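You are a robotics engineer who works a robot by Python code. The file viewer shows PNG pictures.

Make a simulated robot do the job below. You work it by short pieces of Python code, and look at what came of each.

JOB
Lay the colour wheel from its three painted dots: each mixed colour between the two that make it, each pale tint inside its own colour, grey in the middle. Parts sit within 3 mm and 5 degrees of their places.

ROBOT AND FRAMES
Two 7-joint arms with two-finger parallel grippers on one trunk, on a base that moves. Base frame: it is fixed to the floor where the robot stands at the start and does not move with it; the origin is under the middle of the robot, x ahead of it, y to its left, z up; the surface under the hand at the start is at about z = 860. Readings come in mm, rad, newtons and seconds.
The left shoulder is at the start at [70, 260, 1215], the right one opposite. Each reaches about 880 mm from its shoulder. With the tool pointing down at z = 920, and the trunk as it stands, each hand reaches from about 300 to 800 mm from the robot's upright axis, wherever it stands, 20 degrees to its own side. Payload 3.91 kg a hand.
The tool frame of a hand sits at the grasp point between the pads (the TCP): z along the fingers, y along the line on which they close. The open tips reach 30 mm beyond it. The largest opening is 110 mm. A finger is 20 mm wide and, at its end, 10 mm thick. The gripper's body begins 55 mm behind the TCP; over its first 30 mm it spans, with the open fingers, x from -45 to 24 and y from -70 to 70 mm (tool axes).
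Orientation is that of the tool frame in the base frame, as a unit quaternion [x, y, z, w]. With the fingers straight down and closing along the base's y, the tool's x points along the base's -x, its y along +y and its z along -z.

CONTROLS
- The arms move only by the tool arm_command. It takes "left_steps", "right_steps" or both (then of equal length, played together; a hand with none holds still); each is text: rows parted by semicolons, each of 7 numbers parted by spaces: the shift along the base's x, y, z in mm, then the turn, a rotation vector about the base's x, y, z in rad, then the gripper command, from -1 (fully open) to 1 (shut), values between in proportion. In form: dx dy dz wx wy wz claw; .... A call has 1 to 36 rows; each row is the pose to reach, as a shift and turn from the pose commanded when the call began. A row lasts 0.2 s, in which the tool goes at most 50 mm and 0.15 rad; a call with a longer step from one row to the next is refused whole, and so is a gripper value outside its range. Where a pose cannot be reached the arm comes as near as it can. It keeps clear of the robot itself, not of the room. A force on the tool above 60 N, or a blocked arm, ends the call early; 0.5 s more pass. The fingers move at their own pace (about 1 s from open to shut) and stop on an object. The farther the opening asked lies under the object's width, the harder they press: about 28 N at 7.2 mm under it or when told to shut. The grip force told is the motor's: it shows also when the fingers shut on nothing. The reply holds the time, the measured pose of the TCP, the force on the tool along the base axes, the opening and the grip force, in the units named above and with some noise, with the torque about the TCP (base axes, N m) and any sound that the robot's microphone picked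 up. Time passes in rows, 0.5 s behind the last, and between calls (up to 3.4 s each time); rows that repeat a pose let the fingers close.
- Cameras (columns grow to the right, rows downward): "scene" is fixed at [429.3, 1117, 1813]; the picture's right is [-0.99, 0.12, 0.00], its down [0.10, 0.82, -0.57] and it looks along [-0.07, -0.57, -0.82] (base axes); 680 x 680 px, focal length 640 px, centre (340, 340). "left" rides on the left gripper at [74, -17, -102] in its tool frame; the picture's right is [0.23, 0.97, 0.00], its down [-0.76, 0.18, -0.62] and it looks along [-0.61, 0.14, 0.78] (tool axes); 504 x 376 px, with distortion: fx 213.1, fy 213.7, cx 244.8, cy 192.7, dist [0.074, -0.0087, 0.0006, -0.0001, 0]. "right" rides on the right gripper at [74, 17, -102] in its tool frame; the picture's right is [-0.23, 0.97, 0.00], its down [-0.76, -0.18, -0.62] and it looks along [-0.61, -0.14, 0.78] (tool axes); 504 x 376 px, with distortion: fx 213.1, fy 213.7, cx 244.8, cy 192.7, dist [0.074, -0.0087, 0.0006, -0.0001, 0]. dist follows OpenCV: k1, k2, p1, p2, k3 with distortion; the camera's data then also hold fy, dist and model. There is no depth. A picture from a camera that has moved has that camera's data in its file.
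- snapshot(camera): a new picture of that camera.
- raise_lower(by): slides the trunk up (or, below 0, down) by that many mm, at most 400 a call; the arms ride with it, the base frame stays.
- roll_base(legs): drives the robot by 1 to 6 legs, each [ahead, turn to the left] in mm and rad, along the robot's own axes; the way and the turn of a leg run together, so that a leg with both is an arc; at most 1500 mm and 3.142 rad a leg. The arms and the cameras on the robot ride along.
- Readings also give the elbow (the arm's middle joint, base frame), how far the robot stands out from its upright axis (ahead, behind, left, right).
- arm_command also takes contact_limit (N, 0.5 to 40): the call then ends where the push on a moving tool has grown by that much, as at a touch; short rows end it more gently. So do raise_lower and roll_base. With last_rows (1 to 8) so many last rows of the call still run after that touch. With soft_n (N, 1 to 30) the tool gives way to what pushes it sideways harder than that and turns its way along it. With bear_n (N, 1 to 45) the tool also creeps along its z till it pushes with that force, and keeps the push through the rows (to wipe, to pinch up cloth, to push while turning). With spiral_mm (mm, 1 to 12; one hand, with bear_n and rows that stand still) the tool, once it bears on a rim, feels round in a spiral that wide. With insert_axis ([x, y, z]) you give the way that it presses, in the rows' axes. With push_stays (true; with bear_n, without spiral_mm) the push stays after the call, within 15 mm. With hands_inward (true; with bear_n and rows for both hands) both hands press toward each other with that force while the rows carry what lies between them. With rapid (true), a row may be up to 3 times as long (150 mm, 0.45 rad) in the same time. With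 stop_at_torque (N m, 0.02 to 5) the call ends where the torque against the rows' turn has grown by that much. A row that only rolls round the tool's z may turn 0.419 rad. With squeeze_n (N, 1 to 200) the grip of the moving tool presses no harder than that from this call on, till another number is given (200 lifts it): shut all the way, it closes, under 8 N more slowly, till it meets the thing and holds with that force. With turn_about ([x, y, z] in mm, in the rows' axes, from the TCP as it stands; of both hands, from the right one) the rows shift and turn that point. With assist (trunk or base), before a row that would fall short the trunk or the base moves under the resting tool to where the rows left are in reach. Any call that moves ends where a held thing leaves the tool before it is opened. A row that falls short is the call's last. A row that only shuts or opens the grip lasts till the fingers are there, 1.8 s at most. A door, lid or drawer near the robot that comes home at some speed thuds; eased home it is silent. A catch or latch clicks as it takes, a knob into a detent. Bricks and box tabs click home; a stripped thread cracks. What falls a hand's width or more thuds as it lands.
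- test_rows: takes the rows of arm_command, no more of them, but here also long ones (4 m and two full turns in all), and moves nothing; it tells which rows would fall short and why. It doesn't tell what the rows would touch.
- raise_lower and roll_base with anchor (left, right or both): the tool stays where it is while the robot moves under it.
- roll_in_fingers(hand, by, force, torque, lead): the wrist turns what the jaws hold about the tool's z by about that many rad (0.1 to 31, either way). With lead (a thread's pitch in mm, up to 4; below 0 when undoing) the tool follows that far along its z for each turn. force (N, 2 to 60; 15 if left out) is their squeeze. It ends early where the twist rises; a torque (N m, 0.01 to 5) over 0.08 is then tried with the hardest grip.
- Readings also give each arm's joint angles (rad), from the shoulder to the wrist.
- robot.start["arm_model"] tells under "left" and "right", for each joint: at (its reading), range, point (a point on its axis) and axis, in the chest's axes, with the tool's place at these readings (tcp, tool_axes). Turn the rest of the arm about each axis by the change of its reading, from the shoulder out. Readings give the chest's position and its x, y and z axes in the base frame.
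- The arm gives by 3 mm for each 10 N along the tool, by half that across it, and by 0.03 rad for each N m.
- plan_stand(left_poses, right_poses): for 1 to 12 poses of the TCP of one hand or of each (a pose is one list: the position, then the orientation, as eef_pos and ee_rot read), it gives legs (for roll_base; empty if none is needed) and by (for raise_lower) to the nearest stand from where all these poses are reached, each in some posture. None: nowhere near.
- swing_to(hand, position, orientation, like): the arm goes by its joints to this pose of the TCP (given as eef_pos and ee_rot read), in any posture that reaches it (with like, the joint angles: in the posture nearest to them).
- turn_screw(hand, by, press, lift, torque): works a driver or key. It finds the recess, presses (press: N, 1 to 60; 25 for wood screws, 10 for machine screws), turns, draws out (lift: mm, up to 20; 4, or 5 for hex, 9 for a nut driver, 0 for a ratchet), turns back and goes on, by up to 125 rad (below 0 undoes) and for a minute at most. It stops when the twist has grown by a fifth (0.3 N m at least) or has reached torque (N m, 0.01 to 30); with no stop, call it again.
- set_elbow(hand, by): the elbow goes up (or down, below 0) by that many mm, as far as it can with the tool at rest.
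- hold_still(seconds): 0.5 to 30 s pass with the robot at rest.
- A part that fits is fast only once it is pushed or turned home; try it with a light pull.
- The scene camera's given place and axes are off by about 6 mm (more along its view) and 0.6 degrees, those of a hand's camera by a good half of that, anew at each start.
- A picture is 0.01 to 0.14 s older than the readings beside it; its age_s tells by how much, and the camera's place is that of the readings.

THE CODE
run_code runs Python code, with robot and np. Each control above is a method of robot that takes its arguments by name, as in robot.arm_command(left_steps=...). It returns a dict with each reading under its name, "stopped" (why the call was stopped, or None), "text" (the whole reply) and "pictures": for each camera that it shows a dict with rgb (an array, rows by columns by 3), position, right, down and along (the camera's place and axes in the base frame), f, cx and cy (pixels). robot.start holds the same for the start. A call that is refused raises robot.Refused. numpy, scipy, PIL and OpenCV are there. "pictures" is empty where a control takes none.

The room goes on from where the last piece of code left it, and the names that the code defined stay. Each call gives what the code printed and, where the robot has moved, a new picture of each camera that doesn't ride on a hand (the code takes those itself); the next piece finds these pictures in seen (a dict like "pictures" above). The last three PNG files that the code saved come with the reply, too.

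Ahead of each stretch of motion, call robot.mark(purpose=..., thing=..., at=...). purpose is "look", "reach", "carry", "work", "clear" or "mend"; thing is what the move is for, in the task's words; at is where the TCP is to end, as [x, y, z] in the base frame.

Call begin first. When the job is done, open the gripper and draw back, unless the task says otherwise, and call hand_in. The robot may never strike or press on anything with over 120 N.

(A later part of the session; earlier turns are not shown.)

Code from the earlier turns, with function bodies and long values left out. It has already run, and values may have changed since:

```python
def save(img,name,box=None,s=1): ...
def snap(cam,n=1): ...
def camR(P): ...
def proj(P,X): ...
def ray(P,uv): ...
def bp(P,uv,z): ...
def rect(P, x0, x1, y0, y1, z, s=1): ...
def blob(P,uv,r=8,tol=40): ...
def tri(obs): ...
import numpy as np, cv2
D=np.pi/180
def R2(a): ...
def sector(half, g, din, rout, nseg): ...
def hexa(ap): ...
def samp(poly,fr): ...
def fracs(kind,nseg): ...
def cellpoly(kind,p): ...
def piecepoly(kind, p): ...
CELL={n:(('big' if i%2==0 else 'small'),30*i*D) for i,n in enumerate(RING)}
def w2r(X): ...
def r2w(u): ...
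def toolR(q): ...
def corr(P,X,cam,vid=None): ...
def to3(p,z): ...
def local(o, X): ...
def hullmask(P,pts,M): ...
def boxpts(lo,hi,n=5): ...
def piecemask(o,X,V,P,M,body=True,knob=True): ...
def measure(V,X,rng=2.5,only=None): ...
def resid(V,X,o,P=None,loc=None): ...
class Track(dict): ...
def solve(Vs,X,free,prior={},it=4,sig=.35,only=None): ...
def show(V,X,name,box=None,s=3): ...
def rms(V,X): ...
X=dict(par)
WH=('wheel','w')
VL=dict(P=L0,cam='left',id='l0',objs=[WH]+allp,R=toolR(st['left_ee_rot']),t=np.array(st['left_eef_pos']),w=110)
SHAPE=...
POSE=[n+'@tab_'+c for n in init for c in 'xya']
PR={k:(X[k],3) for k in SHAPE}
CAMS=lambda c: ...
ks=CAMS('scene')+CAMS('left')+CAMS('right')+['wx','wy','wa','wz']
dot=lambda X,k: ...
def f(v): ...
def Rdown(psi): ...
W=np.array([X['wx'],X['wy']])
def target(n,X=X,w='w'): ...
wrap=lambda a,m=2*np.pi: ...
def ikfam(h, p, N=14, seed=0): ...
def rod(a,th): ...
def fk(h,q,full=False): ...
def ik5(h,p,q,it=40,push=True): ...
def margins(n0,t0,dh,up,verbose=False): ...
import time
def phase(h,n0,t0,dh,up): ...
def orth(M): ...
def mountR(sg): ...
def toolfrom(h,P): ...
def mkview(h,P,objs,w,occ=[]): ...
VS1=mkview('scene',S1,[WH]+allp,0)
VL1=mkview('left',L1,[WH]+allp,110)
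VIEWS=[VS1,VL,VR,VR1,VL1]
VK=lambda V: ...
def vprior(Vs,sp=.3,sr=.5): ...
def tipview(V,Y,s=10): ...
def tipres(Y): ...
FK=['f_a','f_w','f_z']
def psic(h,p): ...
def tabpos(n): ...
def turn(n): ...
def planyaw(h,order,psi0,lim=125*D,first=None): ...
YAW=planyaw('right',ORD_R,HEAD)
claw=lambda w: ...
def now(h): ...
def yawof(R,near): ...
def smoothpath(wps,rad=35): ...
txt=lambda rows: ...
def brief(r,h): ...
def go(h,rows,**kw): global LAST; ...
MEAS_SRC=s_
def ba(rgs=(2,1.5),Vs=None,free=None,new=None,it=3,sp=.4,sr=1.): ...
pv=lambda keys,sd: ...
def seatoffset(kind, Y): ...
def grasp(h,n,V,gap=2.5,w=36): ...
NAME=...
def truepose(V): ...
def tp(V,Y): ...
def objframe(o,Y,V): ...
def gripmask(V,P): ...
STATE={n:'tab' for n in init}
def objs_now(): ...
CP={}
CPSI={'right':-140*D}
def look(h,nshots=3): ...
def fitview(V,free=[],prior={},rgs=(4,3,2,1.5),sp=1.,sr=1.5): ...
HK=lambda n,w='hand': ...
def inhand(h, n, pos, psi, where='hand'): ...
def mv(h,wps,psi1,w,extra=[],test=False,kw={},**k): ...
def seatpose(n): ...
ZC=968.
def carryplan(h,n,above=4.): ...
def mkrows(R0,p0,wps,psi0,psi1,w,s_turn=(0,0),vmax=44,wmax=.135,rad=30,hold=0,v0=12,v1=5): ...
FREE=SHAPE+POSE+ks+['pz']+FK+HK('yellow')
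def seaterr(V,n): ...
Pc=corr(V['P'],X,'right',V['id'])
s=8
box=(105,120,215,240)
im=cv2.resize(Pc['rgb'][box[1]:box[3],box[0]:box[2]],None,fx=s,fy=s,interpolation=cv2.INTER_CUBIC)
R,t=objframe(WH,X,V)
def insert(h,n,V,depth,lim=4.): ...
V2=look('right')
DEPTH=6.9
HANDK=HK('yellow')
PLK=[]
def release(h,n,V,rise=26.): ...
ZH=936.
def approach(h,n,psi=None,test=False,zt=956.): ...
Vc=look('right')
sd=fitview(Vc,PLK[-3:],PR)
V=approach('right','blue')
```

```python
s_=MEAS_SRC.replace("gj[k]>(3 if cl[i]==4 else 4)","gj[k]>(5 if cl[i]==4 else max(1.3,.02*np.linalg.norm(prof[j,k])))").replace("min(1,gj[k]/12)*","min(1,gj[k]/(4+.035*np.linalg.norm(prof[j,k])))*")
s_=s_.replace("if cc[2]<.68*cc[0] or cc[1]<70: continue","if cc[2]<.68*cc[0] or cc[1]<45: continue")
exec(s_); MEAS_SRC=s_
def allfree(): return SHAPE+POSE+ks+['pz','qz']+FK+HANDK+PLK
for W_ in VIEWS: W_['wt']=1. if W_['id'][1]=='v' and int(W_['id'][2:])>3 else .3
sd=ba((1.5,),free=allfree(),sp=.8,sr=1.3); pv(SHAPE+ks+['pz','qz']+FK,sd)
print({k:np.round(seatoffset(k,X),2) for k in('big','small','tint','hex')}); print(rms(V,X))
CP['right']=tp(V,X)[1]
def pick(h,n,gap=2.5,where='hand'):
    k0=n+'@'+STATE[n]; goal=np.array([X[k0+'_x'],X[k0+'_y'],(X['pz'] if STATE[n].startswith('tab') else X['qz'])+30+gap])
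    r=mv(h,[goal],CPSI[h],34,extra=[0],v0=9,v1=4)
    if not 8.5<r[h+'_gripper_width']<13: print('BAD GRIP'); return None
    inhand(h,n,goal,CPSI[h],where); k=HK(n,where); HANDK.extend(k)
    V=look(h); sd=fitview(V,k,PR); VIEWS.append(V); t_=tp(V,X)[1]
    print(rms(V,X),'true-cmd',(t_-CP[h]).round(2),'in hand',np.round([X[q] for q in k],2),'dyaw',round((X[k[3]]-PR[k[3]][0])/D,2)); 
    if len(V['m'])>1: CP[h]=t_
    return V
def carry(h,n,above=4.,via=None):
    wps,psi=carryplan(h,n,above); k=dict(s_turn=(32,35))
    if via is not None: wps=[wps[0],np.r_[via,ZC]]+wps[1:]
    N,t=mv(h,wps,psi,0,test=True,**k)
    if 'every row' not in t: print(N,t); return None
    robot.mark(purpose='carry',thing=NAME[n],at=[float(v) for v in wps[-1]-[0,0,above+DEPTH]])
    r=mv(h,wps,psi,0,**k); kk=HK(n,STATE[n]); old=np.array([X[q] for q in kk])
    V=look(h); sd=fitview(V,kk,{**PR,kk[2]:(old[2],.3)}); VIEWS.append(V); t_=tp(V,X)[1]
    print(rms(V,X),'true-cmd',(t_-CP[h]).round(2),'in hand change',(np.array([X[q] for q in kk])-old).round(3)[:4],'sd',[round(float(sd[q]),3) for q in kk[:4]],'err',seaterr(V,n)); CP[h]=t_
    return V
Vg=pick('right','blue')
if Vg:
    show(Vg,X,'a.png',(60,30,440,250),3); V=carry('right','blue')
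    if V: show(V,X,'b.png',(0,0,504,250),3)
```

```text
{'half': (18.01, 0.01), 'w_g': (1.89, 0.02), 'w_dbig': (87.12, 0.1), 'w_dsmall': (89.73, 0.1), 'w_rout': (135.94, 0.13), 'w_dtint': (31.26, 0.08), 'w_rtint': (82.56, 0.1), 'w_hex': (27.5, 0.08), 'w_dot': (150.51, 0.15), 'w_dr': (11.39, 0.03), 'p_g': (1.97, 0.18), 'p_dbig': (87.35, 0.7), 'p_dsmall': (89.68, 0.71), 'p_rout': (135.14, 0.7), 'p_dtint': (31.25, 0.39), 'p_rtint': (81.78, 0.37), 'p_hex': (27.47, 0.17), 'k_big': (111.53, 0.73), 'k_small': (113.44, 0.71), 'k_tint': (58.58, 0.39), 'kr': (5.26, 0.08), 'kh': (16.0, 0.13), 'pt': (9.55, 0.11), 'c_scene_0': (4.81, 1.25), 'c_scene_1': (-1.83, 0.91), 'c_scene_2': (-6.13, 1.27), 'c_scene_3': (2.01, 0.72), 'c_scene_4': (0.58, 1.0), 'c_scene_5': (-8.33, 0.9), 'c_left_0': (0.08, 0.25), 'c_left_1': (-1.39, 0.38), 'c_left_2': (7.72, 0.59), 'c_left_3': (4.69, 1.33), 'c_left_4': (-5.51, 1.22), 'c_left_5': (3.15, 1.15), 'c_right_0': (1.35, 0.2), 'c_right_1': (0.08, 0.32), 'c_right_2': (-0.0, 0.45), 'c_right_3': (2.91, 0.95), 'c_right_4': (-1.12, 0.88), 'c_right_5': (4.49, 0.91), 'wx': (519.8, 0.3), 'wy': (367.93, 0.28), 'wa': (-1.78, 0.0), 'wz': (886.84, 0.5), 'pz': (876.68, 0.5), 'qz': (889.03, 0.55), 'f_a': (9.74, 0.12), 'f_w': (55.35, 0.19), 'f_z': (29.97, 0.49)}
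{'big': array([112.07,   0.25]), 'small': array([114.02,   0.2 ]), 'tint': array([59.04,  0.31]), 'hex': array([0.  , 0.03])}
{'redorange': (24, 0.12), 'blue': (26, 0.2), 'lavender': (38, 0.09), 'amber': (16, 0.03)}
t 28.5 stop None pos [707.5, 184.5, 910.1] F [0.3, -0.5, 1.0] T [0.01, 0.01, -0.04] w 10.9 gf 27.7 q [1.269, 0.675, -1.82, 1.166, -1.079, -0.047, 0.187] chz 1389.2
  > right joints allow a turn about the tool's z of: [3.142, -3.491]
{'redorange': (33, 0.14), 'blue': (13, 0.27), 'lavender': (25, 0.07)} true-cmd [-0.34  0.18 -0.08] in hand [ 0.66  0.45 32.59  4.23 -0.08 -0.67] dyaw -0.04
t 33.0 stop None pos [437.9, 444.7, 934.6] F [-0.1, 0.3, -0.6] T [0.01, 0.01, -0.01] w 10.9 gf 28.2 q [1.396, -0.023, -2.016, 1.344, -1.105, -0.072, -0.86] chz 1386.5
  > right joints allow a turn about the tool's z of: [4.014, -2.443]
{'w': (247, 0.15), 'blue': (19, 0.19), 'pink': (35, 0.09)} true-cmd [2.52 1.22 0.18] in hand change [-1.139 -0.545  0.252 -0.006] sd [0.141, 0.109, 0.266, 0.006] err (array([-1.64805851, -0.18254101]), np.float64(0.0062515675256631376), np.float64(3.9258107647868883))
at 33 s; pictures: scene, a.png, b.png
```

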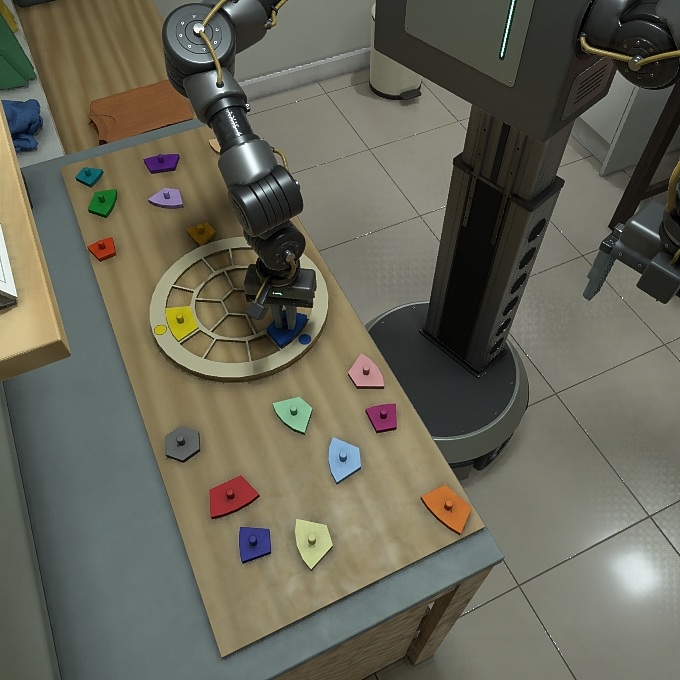

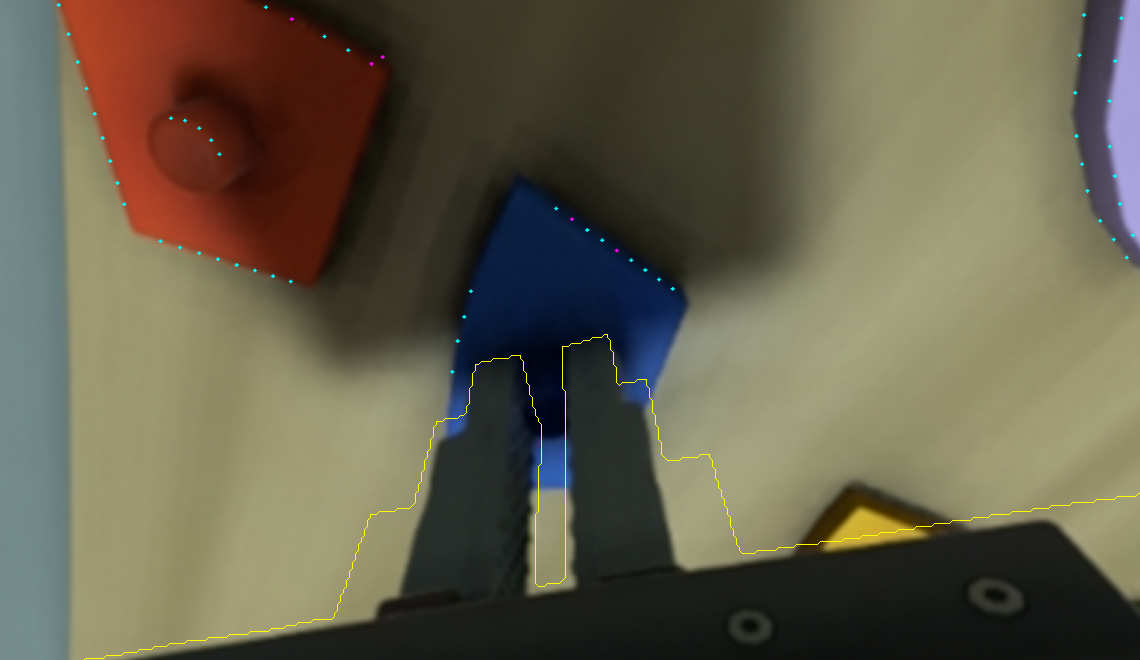

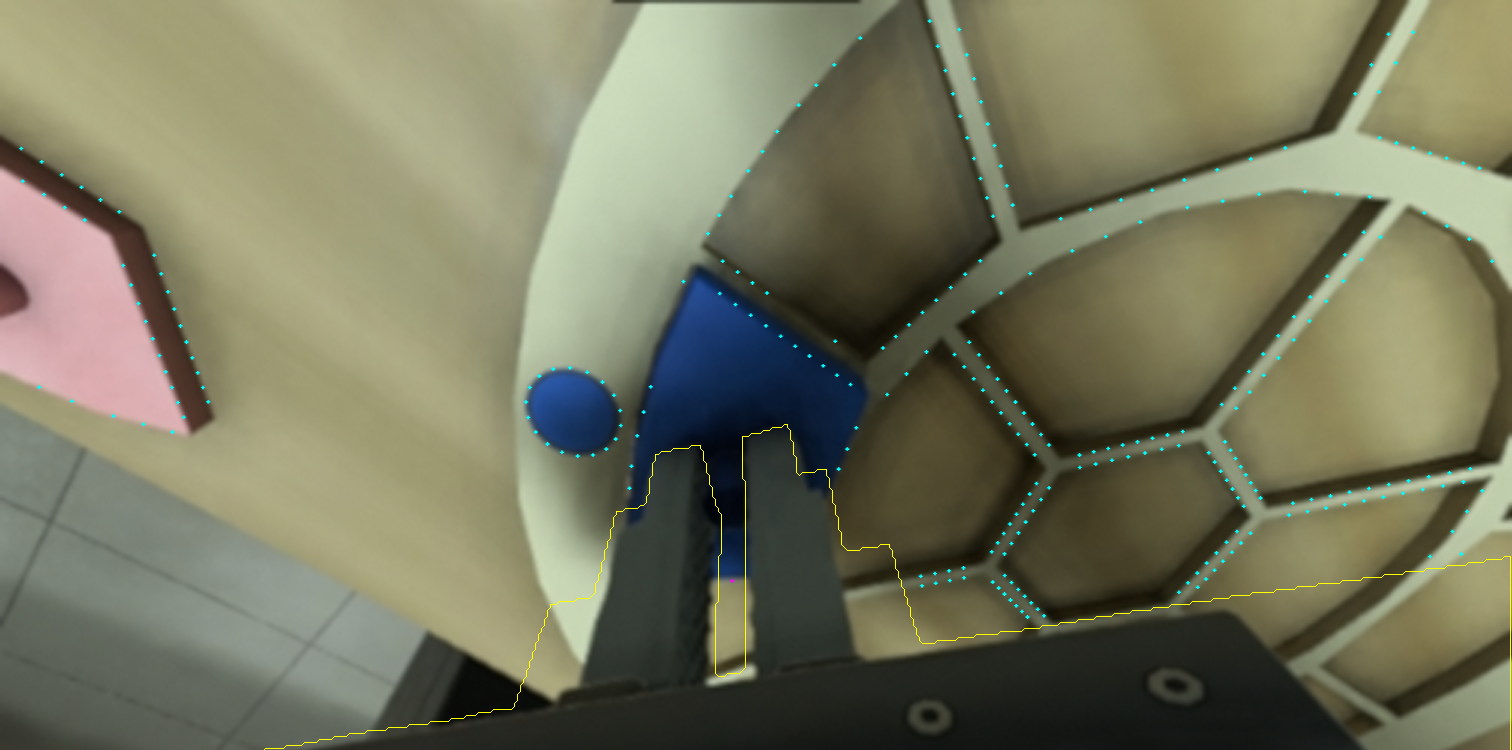

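```python
from scipy.special import ndtr
SIG={'right':1.2,'left':.8,'scene':.7}
def edge3(prof,ss,wid,top,sig,rng,bgd):
    # prof: samples along the outward normal; top | darker side wall | background
    wid=max(wid,0); Wm=np.eye(3)-.65*np.outer(bgd,bgd); Y=prof@Wm
    s0=np.arange(-rng,rng+.01,.125); rh=np.array([.2,.3,.42,.56,.72]) if wid>.3 else np.array([.35])
    d=ss[None]-s0[:,None]; win=((d>-3.2)&(d<wid+2.6)).astype(float)
    a=ndtr(-d/sig); c=ndtr((d-wid)/sig); b=1-a-c
    best=np.full(len(s0),np.inf); co=np.zeros((len(s0),2,3)); rb=np.zeros(len(s0))
    for r_ in rh:
        A=np.stack([a+r_*b,c,a*d*.3,c*(d-wid)*.3],-1)*win[...,None]; Yw=Y[None]*win[...,None]
        G=np.einsum('nsi,nsj->nij',A,A)+np.diag([1e-6,1e-6,.6,.6]); B=np.einsum('nsi,nsc->nic',A,Yw); C=np.linalg.solve(G,B)
        e=((Yw**2).sum((1,2))-(B*C).sum((1,2)))/win.sum(1)
        con=np.linalg.norm(C[:,0]-C[:,1],axis=1)+(np.linalg.norm(C[:,0],axis=1)*(1-r_)*min(1,wid/3)); e=(e+.15)/(con**2+1e-6)
        m=e<best; best[m]=e[m]; co[m]=C[m,:2]; rb[m]=con[m]
    Wi=np.linalg.inv(Wm); ct=co[:,0]@Wi; ra=np.linalg.norm(ct,axis=1)/np.linalg.norm(top)+1e-6
    dev=np.linalg.norm(ct/ra[:,None]-top,axis=1)/np.linalg.norm(top)
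    sc=best*(1+(dev/.12)**2)*(1+(np.log(ra)/1.)**2); k=int(sc.argmin())
    if k in(0,len(s0)-1) or dev[k]>.25 or rb[k]<5 or best[k]>.02: return None
    ok=best[k-1]>=best[k]<=best[k+1]
    s_=s0[k]+(.125*.5*(best[k-1]-best[k+1])/(best[k-1]-2*best[k]+best[k+1]+1e-12) if ok else 0)
    return s_,min(1,.03/np.sqrt(best[k]))*(.6 if .3<wid<2 else 1),best[k]
s_=MEAS_SRC.replace("ok&=(cl!=3)|((wid>3)&o[2].startswith('tab'))","ok&=(cl!=3)").replace("            ok&=(cl!=2)|(wid<.5)|(wid>2.5)\n","            ok&=(cl!=2)|(wid<13)\n            if o[2].startswith('in'): wid=wid*max(X['qz']-X['wz'],1)/X['pt']\n")
s_=s_.replace("ss=np.arange(-rng-2.5,rng+2.51,.25)","ss=np.arange(-rng-3.25,rng+2.76+(max(0,wid[idx][cl[idx]==2].max(initial=0)) if o[0]=='piece' else 0),.25)")
s_=s_.replace("            gj=g[j]; best=None\n","""            gj=g[j]; best=None
            if cl[i]==2:
                nn=(ss<rng+2.76+max(0,wid[i])); e=edge3(prof[j][nn][::2],ss[nn][::2],wid[i],top,SIG[V['cam']],rng,BGD[V['cam']])
                if e: out.append((i,*(uv[i]+e[0]*n[i]),*n[i],e[1])); EQ.append(e[2])
                continue
""")
exec(s_); MEAS2=s_; EQ=[]
un=lambda v: np.array(v,float)/np.linalg.norm(v)
BGD={'right':un([150,145,108]),'left':un([150,130,90]),'scene':un([145,124,85])}
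t0_=time.time()
TV=[W_ for W_ in VIEWS if W_['cam']=='right' and W_['wt']==1] if all('wt' in W_ for W_ in VIEWS) else [W_ for W_ in VIEWS if W_['cam']=='right' and W_.get('wt',1)==1]
pt0=X['pt']
for sg,pt in((1.,9.),(1.2,9.),(1.4,9.),(1.2,8.),(1.2,10.)):
    SIG['right']=sg; X['pt']=pt; EQ.clear()
    for W_ in TV: measure(W_,X,2,only=[o for o in W_['objs'] if o[0]=='piece'])
    print(sg,pt,len(EQ),np.sqrt(np.median(EQ)).round(4),time.time()-t0_)
X['pt']=pt0
```

```text
1.0 9.0 554 0.0336 2.6742491722106934
1.2 9.0 554 0.0238 5.274862051010132
1.4 9.0 554 0.0212 7.806928634643555
1.2 8.0 554 0.0237 10.128831624984741
1.2 10.0 546 0.0248 12.536526203155518
at 33 s; pictures: none, as the robot has not moved
```

```python
for cam,Vs_,sgs in(('left',[VL,VL1],(.6,.75,.9,1.05)),('scene',[VS1],(.5,.65,.8))):
  for sg in sgs:
    SIG[cam]=sg; X['pt']=9.; EQ.clear()
    for W_ in Vs_: measure(W_,X,1.5,only=[o for o in W_['objs'] if o[0]=='piece'])
    print(cam,sg,len(EQ),np.sqrt(np.median(EQ)).round(4))
SIG['right']=1.35
for pt in(8,8.5,9,9.5,10):
    X['pt']=pt; EQ.clear()
    for W_ in TV: measure(W_,X,2,only=[o for o in W_['objs'] if o[0]=='piece'])
    print(pt,len(EQ),np.sqrt(np.median(EQ)).round(4),np.sqrt(np.mean(EQ)).round(4))
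```

```text
left 0.6 498 0.0502
left 0.75 498 0.0464
left 0.9 498 0.0457
left 1.05 499 0.0464
scene 0.5 708 0.0601
scene 0.65 719 0.0572
scene 0.8 721 0.0533
8 554 0.0213 0.0276
8.5 554 0.0215 0.0278
9 554 0.0214 0.0281
9.5 553 0.0217 0.0283
10 549 0.0221 0.0287
at 33 s; pictures: none, as the robot has not moved
```

```python
SIG.update(left=.85,scene=.8); X['pt']=9.; SHAPE=[k for k in SHAPE if k!='pt']
for W_ in VIEWS: W_.setdefault('wt',1.)
sd=ba((2,1.5),free=allfree(),sp=.8,sr=1.3); pv(SHAPE+ks+['pz','qz']+FK+HANDK,sd)
print({k:np.round(seatoffset(k,X),2) for k in('big','small','tint','hex')})
for W_ in VIEWS[5:]: print(np.round([X.get(k,0) for k in VK(W_)],2),rms(W_,X))
kk=HK('blue')
for W_ in(Vg,V):
    Y=dict(X); solve([W_],Y,kk,{**PR,kk[2]:(X[kk[2]],.05)}); print(np.round([Y[q] for q in kk],3))
print(seaterr(V,'blue'),seaterr(Vc,'yellow')); show(V,X,'b.png',(150,60,370,230),6)
```

```text
{'half': (18.01, 0.01), 'w_g': (1.81, 0.02), 'w_dbig': (87.17, 0.09), 'w_dsmall': (89.62, 0.09), 'w_rout': (135.97, 0.13), 'w_dtint': (31.18, 0.05), 'w_rtint': (82.57, 0.08), 'w_hex': (27.59, 0.05), 'w_dot': (150.57, 0.14), 'w_dr': (11.35, 0.03), 'p_g': (2.1, 0.16), 'p_dbig': (87.63, 0.63), 'p_dsmall': (90.02, 0.65), 'p_rout': (135.65, 0.64), 'p_dtint': (31.61, 0.36), 'p_rtint': (82.18, 0.34), 'p_hex': (27.05, 0.29), 'k_big': (111.68, 0.66), 'k_small': (113.89, 0.65), 'k_tint': (59.01, 0.36), 'kr': (5.23, 0.08), 'kh': (15.89, 0.13), 'c_scene_0': (5.42, 1.33), 'c_scene_1': (-1.68, 1.03), 'c_scene_2': (-6.08, 1.33), 'c_scene_3': (1.47, 0.85), 'c_scene_4': (1.03, 1.09), 'c_scene_5': (-7.92, 0.91), 'c_left_0': (0.04, 0.26), 'c_left_1': (-1.1, 0.37), 'c_left_2': (7.18, 0.56), 'c_left_3': (4.28, 1.4), 'c_left_4': (-5.86, 1.25), 'c_left_5': (3.44, 1.17), 'c_right_0': (1.3, 0.2), 'c_right_1':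 (0.19, 0.28), 'c_right_2': (-0.55, 0.4), 'c_right_3': (3.83, 0.8), 'c_right_4': (-1.59, 0.84), 'c_right_5': (4.96, 0.88), 'wx': (519.69, 0.28), 'wy': (367.84, 0.26), 'wa': (-1.78, 0.0), 'wz': (887.35, 0.44), 'pz': (877.24, 0.44), 'qz': (888.88, 0.6), 'f_a': (9.76, 0.12), 'f_w': (55.46, 0.19), 'f_z': (29.67, 0.46), 'yellow@hand_x': (-1.03, 0.31), 'yellow@hand_y': (-0.26, 0.17), 'yellow@hand_z': (32.22, 0.35), 'yellow@hand_a': (2.96, 0.0), 'yellow@hand_rx': (2.29, 6.78), 'yellow@hand_ry': (0.57, 6.43), 'blue@hand_x': (-0.11, 0.27), 'blue@hand_y': (0.39, 0.24), 'blue@hand_z': (32.75, 0.38), 'blue@hand_a': (4.23, 0.0), 'blue@hand_rx': (-1.11, 6.96), 'blue@hand_ry': (0.43, 6.23)}
{'big': array([111.68,   0.28]), 'small': array([113.89,   0.28]), 'tint': array([59.05,  0.3 ]), 'hex': array([0.  , 0.54])}
[-0.88  0.4  -0.38 -0.19  0.25 -1.02] {'lime': (47, 0.07), 'yellow': (36, 0.09), 'peach': (46, 0.07)}
[ 1.   -0.    0.44  0.53  0.03  0.5 ] {'lime': (44, 0.05), 'yellow': (27, 0.24), 'peach': (22, 0.09)}
[ 0.6  -0.08  0.29 -0.56 -0.3   0.7 ] {'w': (153, 0.09), 'yellow': (28, 0.11), 'mint': (19, 0.07)}
[-0.12 -0.41  0.31 -0.25  0.37  0.23] {'w': (128, 0.06), 'yellow': (26, 0.19), 'mint': (9, 0.08)}
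[-0.57 -0.35 -0.1  -0.43 -0.18  0.01] {'w': (161, 0.08), 'yellow': (25, 0.12), 'mint': (34, 0.06)}
[-0.39 -0.55 -1.01 -0.63 -0.22  0.18] {'redorange': (40, 0.09), 'blue': (29, 0.15), 'lavender': (27, 0.12), 'amber': (13, 0.15)}
[-0.37  0.08  0.01  0.38 -0.31  0.48] {'redorange': (46, 0.1), 'blue': (22, 0.19), 'lavender': (14, 0.09)}
[ 1.54  0.24 -0.54 -1.13 -0.14  0.68] {'w': (245, 0.08), 'blue': (22, 0.25), 'pink': (19, 0.08)}
[ 0.04   0.438 32.752  4.235  0.463 -2.021]
[-0.262  0.34  32.755  4.228 -0.938  2.199]
(array([-1.85807572, -0.56906176]), np.float64(-0.0035486620690634574), np.float64(3.930391325525534)) (array([0.9532256 , 0.97395668]), np.float64(-0.0066704911056154614), np.float64(-7.472274614430944))
at 33 s; pictures: b.png
```

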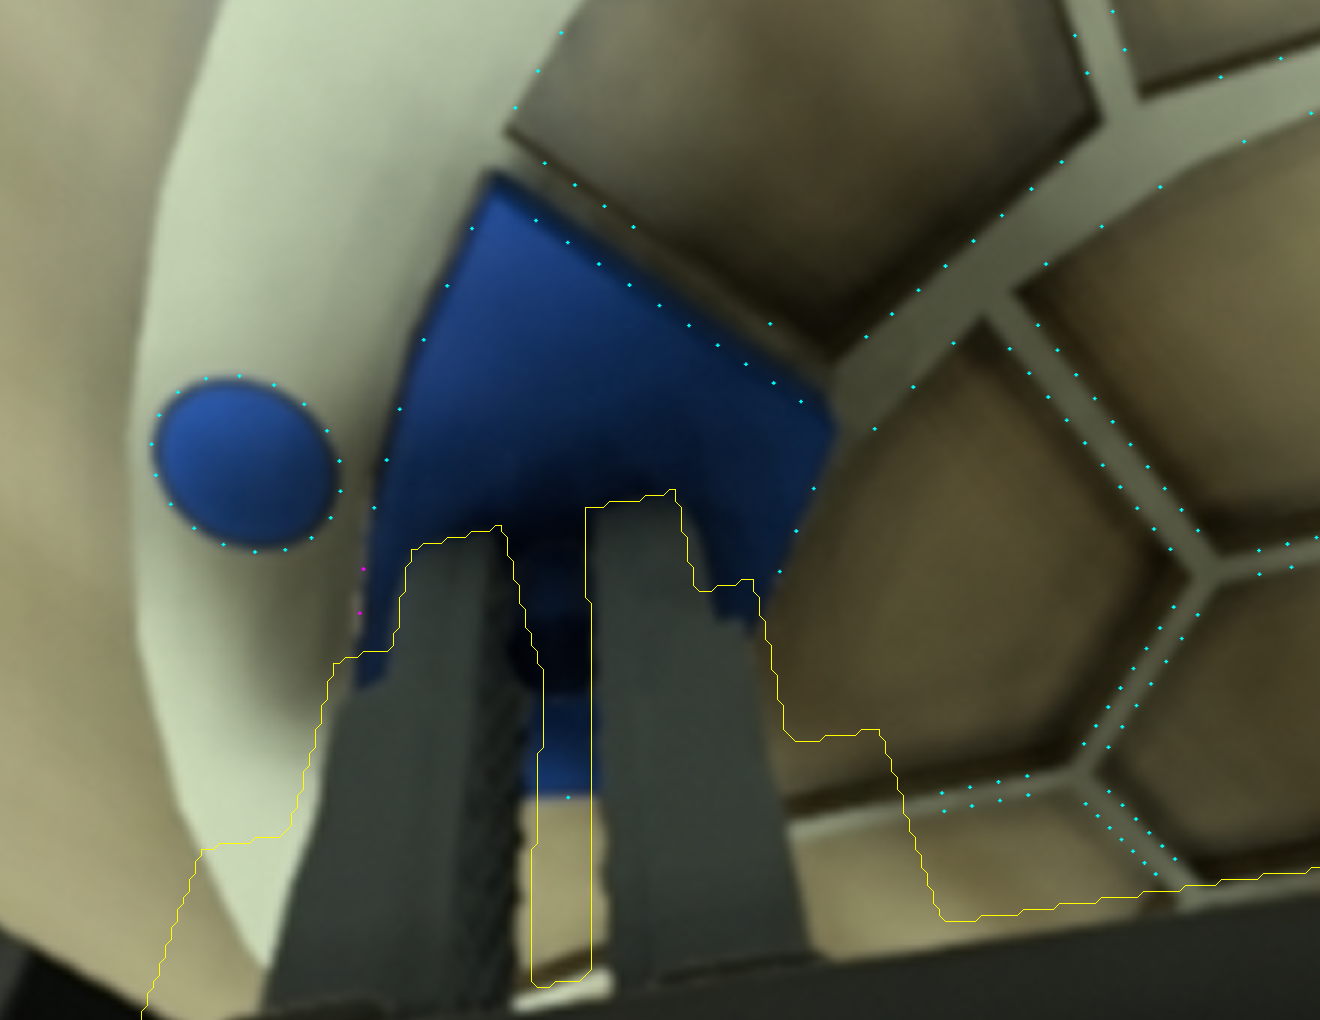

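```python
DEPTH=7.
def seat(h,n,V):
    z0=tp(V,X)[1][2]-seaterr(V,n)[2]
    r=insert(h,n,V,DEPTH+.4); kk=HK(n,STATE[n]); old=np.array([X[q] for q in kk])
    V2=look(h); sd=fitview(V2,kk,{**PR,kk[2]:(old[2],.4)}); t_=tp(V2,X)[1]; e=seaterr(V2,n)
    print(rms(V2,X),'err',e[0].round(2),round(e[1]/D,2),'depth',round(-e[2],2),'hand down',round(z0-t_[2],2),'in hand change',(np.array([X[q] for q in kk])-old).round(3)[:4])
    CP[h][:2]=t_[:2]; ok=-e[2]>DEPTH-1.6 and z0-t_[2]>DEPTH-1.8 and r[h+'_contact_force'][2]<8
    if ok: VIEWS.append(V2)
    else: print('NOT SEATED')
    return V2,ok
V2,ok=seat('right','blue',V); show(V2,X,'a.png',(100,40,440,250),4)
```

```text
corr [-1.86 -0.57] -0.2 up 3.93
t 34.8 stop None pos [435.2, 443.2, 924.1] F [2.7, 0.9, 1.5] T [0.01, -0.07, 0.01] w 10.9 gf 27.8 q [1.375, -0.03, -2.025, 1.33, -1.093, -0.086, -0.864] chz 1386.6
  > right joints allow a turn about the tool's z of: [4.014, -2.443]
{'w': (224, 0.1), 'blue': (22, 0.06), 'pink': (16, 0.09)} err [0.96 0.71] 0.04 depth 6.43 hand down 6.3 in hand change [-0.155 -0.064  0.133 -0.004]
at 35 s; pictures: scene, a.png
```

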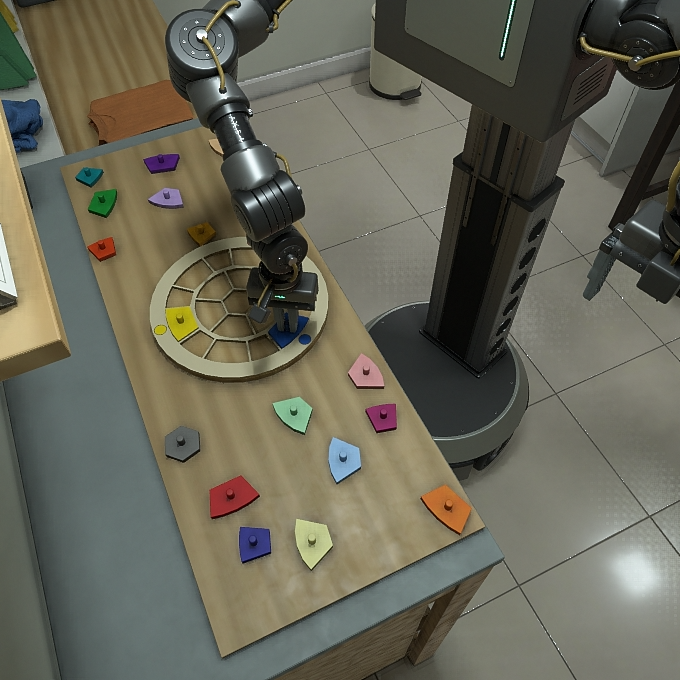

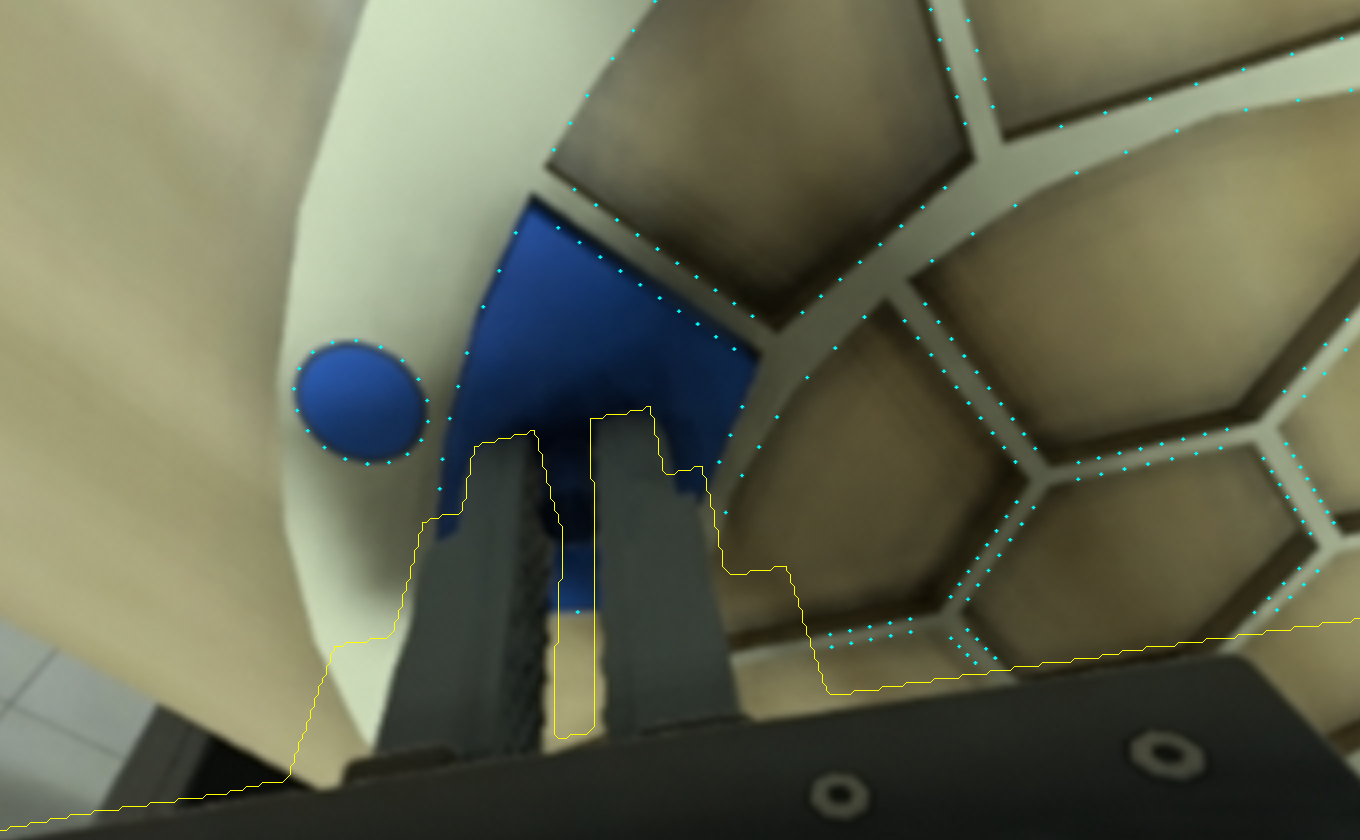

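```python
def check(h,n):
    V=look(h); k=[f'{n}@in_{c}' for c in 'xya']; fitview(V,k,PR); VIEWS.append(V); e=seaterr(V,n); t_=tp(V,X)[1]
    print(n,'in cell',rms(V,X),e[0].round(2),round(e[1]/D,2),'true-cmd',(t_-CP[h]).round(2)); CP[h]=t_; return V
def fetch(h,n):
    V=approach(h,n)
    if V is None: return
    show(V,X,'a.png',(60,30,440,250),2)
    if ('piece',n,STATE[n]) not in V['m']: print('piece not seen'); return
    Vg=pick(h,n)
    if Vg is None: return
    V=carry(h,n)
    if V: show(V,X,'b.png',(0,0,504,250),3)
    return V
r=release('right','blue',V2); Vc=check('right','blue')
V=fetch('right','green')
```

```text
t 36.2 stop None pos [434.0, 443.4, 951.5] F [-0.1, -0.1, 1.0] T [0.0, 0.0, 0.01] w 33.8 gf 0.1 q [1.424, -0.012, -1.991, 1.396, -1.134, -0.073, -0.824] chz 1386.5
  > right joints allow a turn about the tool's z of: [4.014, -2.443]
blue in cell {'w': (325, 0.08), 'blue': (27, 0.11), 'pink': (29, 0.17)} [1.18 0.85] 0.01 true-cmd [0.09 0.08 2.97]
t 39.4 stop None pos [797.8, 51.9, 933.4] F [1.0, 0.6, -0.5] T [0.01, -0.01, 0.0] w 33.8 gf 0.1 q [1.428, 0.794, -2.199, 0.951, -0.892, 0.311, -1.939] chz 1386.3
  > right joints allow a turn about the tool's z of: [5.585, -1.222]
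{'green': (35, 0.15), 'teal': (11, 0.12), 'lavender': (44, 0.07)} true-cmd [-0.26  0.82 -2.56] piece moved [ 0.22 -0.36]
t 41.0 stop None pos [797.0, 51.4, 911.3] F [0.5, -0.2, 0.6] T [0.01, 0.06, 0.02] w 10.5 gf 28.2 q [1.367, 0.763, -2.201, 0.881, -0.848, 0.333, -1.946] chz 1386.3
  > right joints allow a turn about the tool's z of: [5.76, -1.222]
{'green': (24, 0.08), 'teal': (12, 0.11), 'lavender': (44, 0.1)} true-cmd [-0.69 -0.68  0.13] in hand [ 0.5   0.53 33.02  4.76 -0.74 -2.17] dyaw -0.06
t 45.2 stop None pos [543.1, 478.1, 934.3] F [-0.3, 0.4, -0.7] T [0.01, 0.04, 0.03] w 10.5 gf 28.4 q [1.297, -0.084, -1.803, 0.705, -1.229, -0.026, 0.143] chz 1389.0
  > right joints allow a turn about the tool's z of: [5.411, -3.665]
{'w': (233, 0.12), 'green': (24, 0.18), 'grey': (22, 0.2), 'red': (23, 0.37)} true-cmd [0.92 0.2  0.68] in hand change [-0.28  -0.057  0.168 -0.   ] sd [0.129, 0.096, 0.267, 0.005] err (array([-0.7682344 , -0.29733111]), np.float64(-0.004049453358469179), np.float64(4.50947023418189))
at 45 s; pictures: scene, a.png, b.png
```

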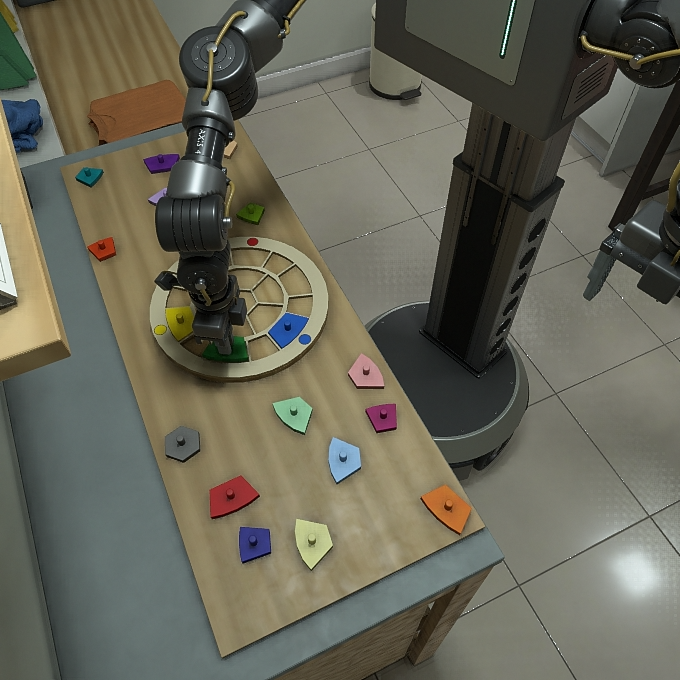

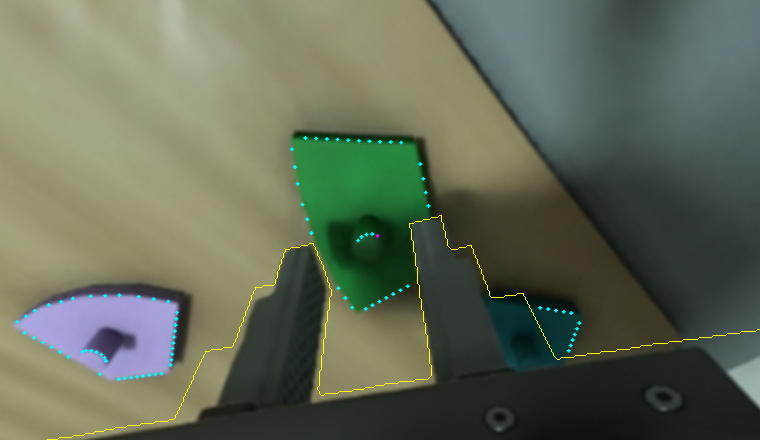

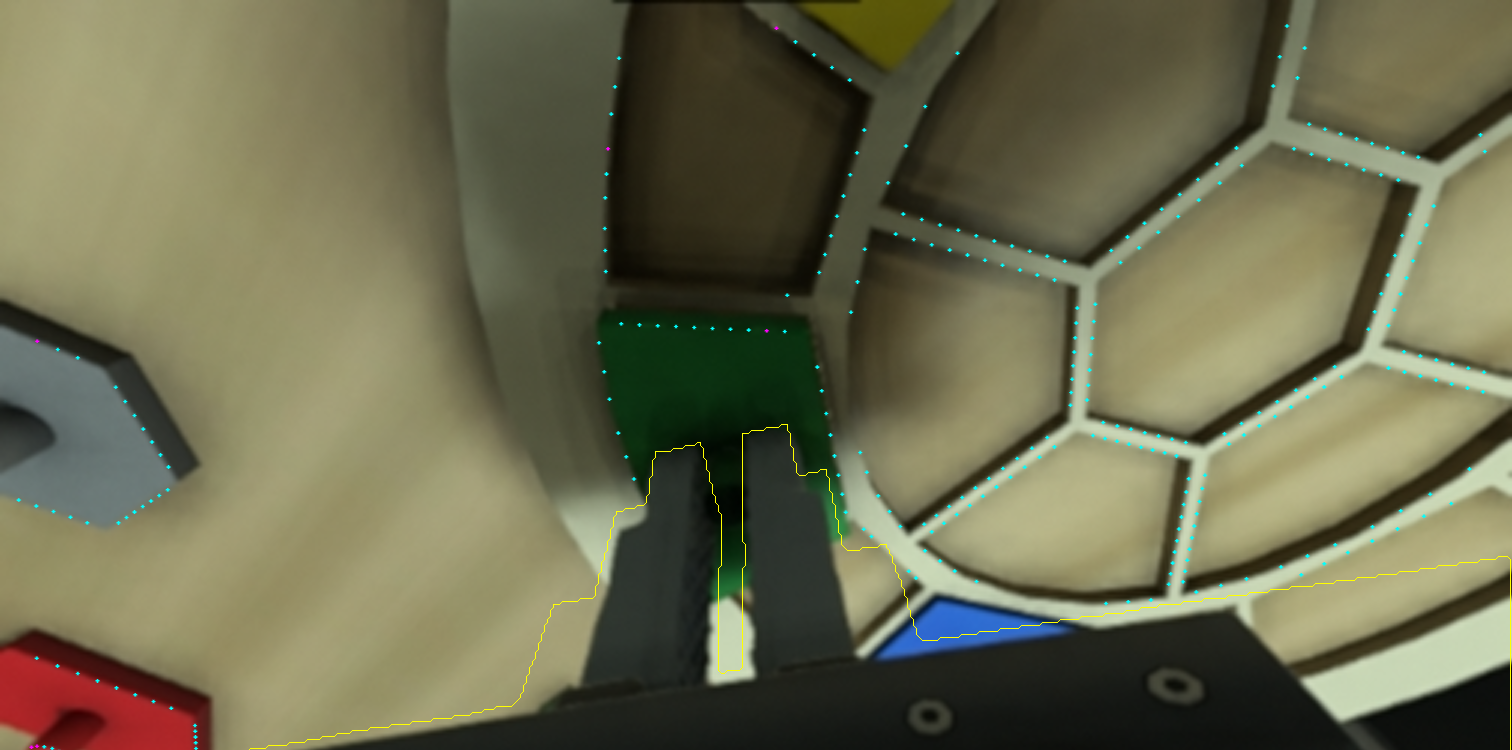

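```python
def relook(h,n,V):
    kk=HK(n,STATE[n]); Vn=look(h); fitview(Vn,kk,{**PR,kk[2]:(X[kk[2]],.3)})
    print('moved since',(tp(Vn,X)[1]-tp(V,X)[1]).round(2),'pic diff',np.abs(Vn['P']['rgb'].astype(float)-V['P']['rgb']).mean().round(2),seaterr(Vn,n)); return Vn
Vn=relook('right','green',V)
V2,ok=seat('right','green',Vn); show(V2,X,'a.png',(100,40,440,250),3)
```

```text
moved since [ 0. -0.  0.] pic diff 1.29 (array([-0.95063376, -0.23550224]), np.float64(-0.0064921311513543856), np.float64(4.315331661383198))
corr [-0.95 -0.23] -0.37 up 4.32
t 46.8 stop None pos [542.8, 477.6, 924.0] F [-0.1, -0.4, 2.9] T [0.07, 0.03, 0.01] w 10.5 gf 27.6 q [1.276, -0.098, -1.813, 0.665, -1.21, -0.021, 0.129] chz 1389.1
  > right joints allow a turn about the tool's z of: [5.411, -3.665]
{'w': (214, 0.12), 'green': (24, 0.11), 'grey': (18, 0.32), 'red': (12, 0.35)} err [ 1.41 -0.2 ] 0.0 depth 6.53 hand down 6.55 in hand change [-1.529 -0.099 -0.029  0.002]
at 47 s; pictures: scene, a.png
```

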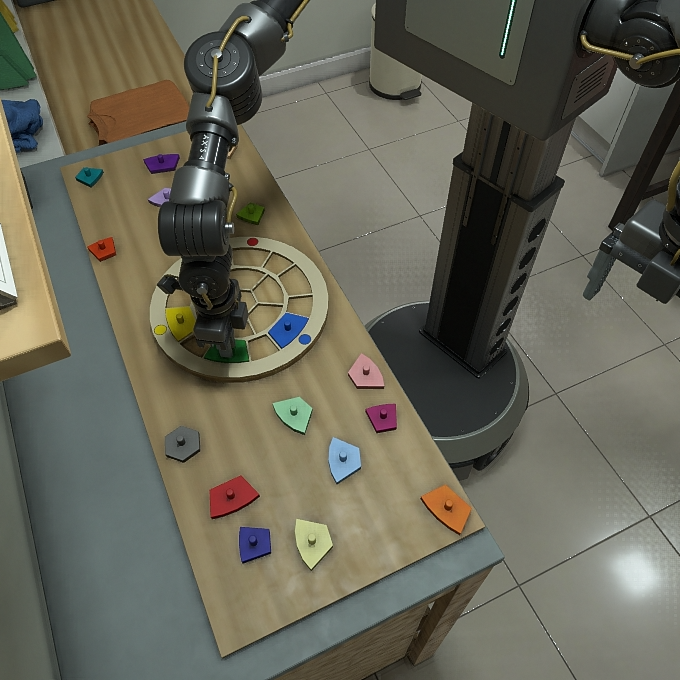

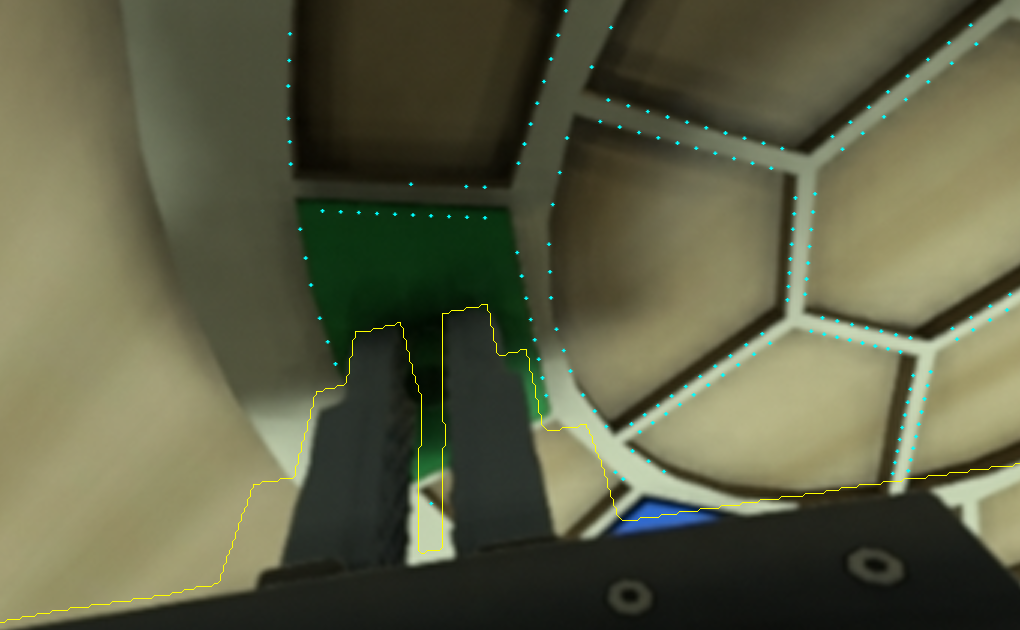

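```python
s_=MEAS2.replace("if o[2].startswith('in'): wid=wid*max(X['qz']-X['wz'],1)/X['pt']","if o[2].startswith('in') or (held and V.get('seated')): wid=wid*3.2/X['pt']")
exec(s_); MEAS2=s_
def seat(h,n,V):
    z0=tp(V,X)[1][2]-seaterr(V,n)[2]
    r=insert(h,n,V,DEPTH+.4); kk=HK(n,STATE[n]); old=np.array([X[q] for q in kk])
    V2=look(h); V2['seated']=True; sd=fitview(V2,kk,{**PR,kk[2]:(old[2],.3),kk[0]:(old[0],.3),kk[1]:(old[1],.3)}); t_=tp(V2,X)[1]; e=seaterr(V2,n)
    print(rms(V2,X),'err',e[0].round(2),round(e[1]/D,2),'depth',round(-e[2],2),'hand down',round(z0-t_[2],2),'in hand change',(np.array([X[q] for q in kk])-old).round(3)[:4])
    CP[h][:2]=t_[:2]; ok=-e[2]>DEPTH-1.6 and z0-t_[2]>DEPTH-1.8 and r[h+'_contact_force'][2]<8
    if ok: VIEWS.append(V2)
    else: print('NOT SEATED')
    return V2,ok
for W_ in VIEWS:
    for o in W_['objs']:
        if o[0]=='piece' and o[2]=='hand' and o[1] in('yellow','blue','green') and np.hypot(*(W_['t'][:2]-W))<130 and W_['t'][2]<927: W_['seated']=True; print(W_['id'],o)
sd=ba((2,1.5),free=allfree(),sp=.8,sr=1.3,new=[W_ for W_ in VIEWS if W_.get('seated') or ('piece','yellow','in') in W_['objs']])
pv(SHAPE+ks+['pz','qz']+FK+[k for k in HANDK if k[-2:] in('_x','_y','_z')],sd)
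print({k:np.round(seatoffset(k,X),2) for k in('big','small','tint','hex')})
print(seaterr(V2,'green'),seaterr(V2,'blue'),seaterr(V2,'yellow'))
CP['right'][:2]=tp(V2,X)[1][:2]
r=release('right','green',V2); Vc=check('right','green')
V=fetch('right','purple')
```

```text
rv7 ('piece', 'yellow', 'hand')
rv12 ('piece', 'blue', 'hand')
rv18 ('piece', 'green', 'hand')
{'half': (18.01, 0.01), 'w_g': (1.78, 0.01), 'w_dbig': (87.22, 0.08), 'w_dsmall': (89.64, 0.08), 'w_rout': (136.01, 0.11), 'w_dtint': (31.14, 0.03), 'w_rtint': (82.57, 0.07), 'w_hex': (27.65, 0.03), 'w_dot': (150.68, 0.12), 'w_dr': (11.3, 0.03), 'p_g': (2.03, 0.14), 'p_dbig': (87.34, 0.54), 'p_dsmall': (89.71, 0.56), 'p_rout': (135.35, 0.55), 'p_dtint': (31.39, 0.3), 'p_rtint': (82.05, 0.29), 'p_hex': (27.14, 0.14), 'k_big': (111.95, 0.56), 'k_small': (113.59, 0.56), 'k_tint': (58.81, 0.31), 'kr': (5.25, 0.07), 'kh': (15.94, 0.1), 'c_scene_0': (5.96, 1.17), 'c_scene_1': (-1.63, 0.99), 'c_scene_2': (-6.82, 1.18), 'c_scene_3': (1.43, 0.83), 'c_scene_4': (1.27, 0.97), 'c_scene_5': (-7.44, 0.78), 'c_left_0': (-0.04, 0.25), 'c_left_1': (-1.05, 0.36), 'c_left_2': (6.98, 0.53), 'c_left_3': (4.27, 1.37), 'c_left_4': (-6.43, 1.22), 'c_left_5': (3.64, 1.13), 'c_right_0': (1.2, 0.16), 'c_right_1': (0.21, 0.24), 'c_right_2': (-0.69, 0.33), 'c_right_3': (4.18, 0.56), 'c_right_4': (-2.19, 0.66), 'c_right_5': (5.3, 0.72), 'wx': (519.59, 0.23), 'wy': (367.87, 0.22), 'wa': (-1.78, 0.0), 'wz': (887.3, 0.38), 'pz': (877.25, 0.38), 'qz': (889.91, 0.45), 'f_a': (9.77, 0.12), 'f_w': (55.49, 0.18), 'f_z': (29.6, 0.43), 'yellow@hand_x': (-0.3, 0.27), 'yellow@hand_y': (-0.14, 0.16), 'yellow@hand_z': (31.91, 0.32), 'blue@hand_x': (0.15, 0.23), 'blue@hand_y': (-0.11, 0.19), 'blue@hand_z': (32.65, 0.33), 'green@hand_x': (0.38, 0.22), 'green@hand_y':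 (-0.14, 0.2), 'green@hand_z': (33.2, 0.35)}
{'big': array([112.25,   0.35]), 'small': array([113.91,   0.32]), 'tint': array([58.97,  0.33]), 'hex': array([0.  , 0.51])}
(array([-0.17015106,  0.22570665]), np.float64(0.0045534604401238354), np.float64(-6.297035069085837)) (array([0.75662149, 0.31242202]), np.float64(0.0003749416293463703), np.float64(-6.391522998949654)) (array([0.00540776, 0.60676497]), np.float64(-0.0018051037764590383), np.float64(-6.391522998949654))
t 48.4 stop None pos [541.8, 477.8, 949.1] F [0.1, -0.6, -0.3] T [0.01, -0.01, -0.04] w 34.4 gf 0.1 q [1.318, -0.058, -1.77, 0.773, -1.258, -0.051, 0.183] chz 1389.0
  > right joints allow a turn about the tool's z of: [5.76, -3.665]
green in cell {'w': (282, 0.11), 'green': (31, 0.18), 'grey': (32, 0.14), 'red': (34, 0.16), 'indigo': (11, 0.2)} [-0.37  0.23] 0.22 true-cmd [-0.82 -0.2   0.35]
t 51.9 stop None pos [678.6, -59.2, 934.2] F [0.1, 0.4, -0.5] T [-0.02, 0.02, 0.02] w 34.4 gf 0.1 q [1.316, 1.264, -1.958, 1.576, -0.946, -0.08, -1.237] chz 1386.7
  > right joints allow a turn about the tool's z of: [4.363, -1.745]
{'lavender': (47, 0.09), 'purple': (30, 0.04), 'lime': (21, 0.04)} true-cmd [ 1.42  0.5  -2.18] piece moved [ 0.09 -0.25]
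t 53.4 stop None pos [675.7, -60.1, 911.8] F [-1.0, -1.0, 0.1] T [0.02, 0.02, -0.01] w 10.6 gf 27.8 q [1.257, 1.237, -1.963, 1.538, -0.878, -0.08, -1.246] chz 1386.7
  > right joints allow a turn about the tool's z of: [4.363, -1.92]
{'lavender': (42, 0.11), 'purple': (23, 0.1)} true-cmd [-1.31  0.49  1.54] in hand [ 1.21 -0.09 33.27  7.33  1.37 -2.62] dyaw 0.12
t 57.2 stop None pos [411.4, 334.4, 933.5] F [-0.1, 0.4, 0.3] T [0.01, 0.01, 0.0] w 10.6 gf 28.0 q [1.347, 0.204, -1.99, 1.812, -1.166, -0.321, 1.386] chz 1388.2
  > right joints allow a turn about the tool's z of: [1.571, -4.538]
{'w': (244, 0.1), 'blue': (25, 0.17), 'green': (21, 0.3), 'purple': (24, 0.27)} true-cmd [ 0.24 -1.12 -0.62] in hand change [-0.049 -0.041  0.294 -0.008] sd [0.129, 0.109, 0.269, 0.005] err (array([-0.24815482,  1.07727148]), np.float64(0.0022932723396422716), np.float64(3.0820099517294466))
at 57 s; pictures: scene, a.png, b.png
```

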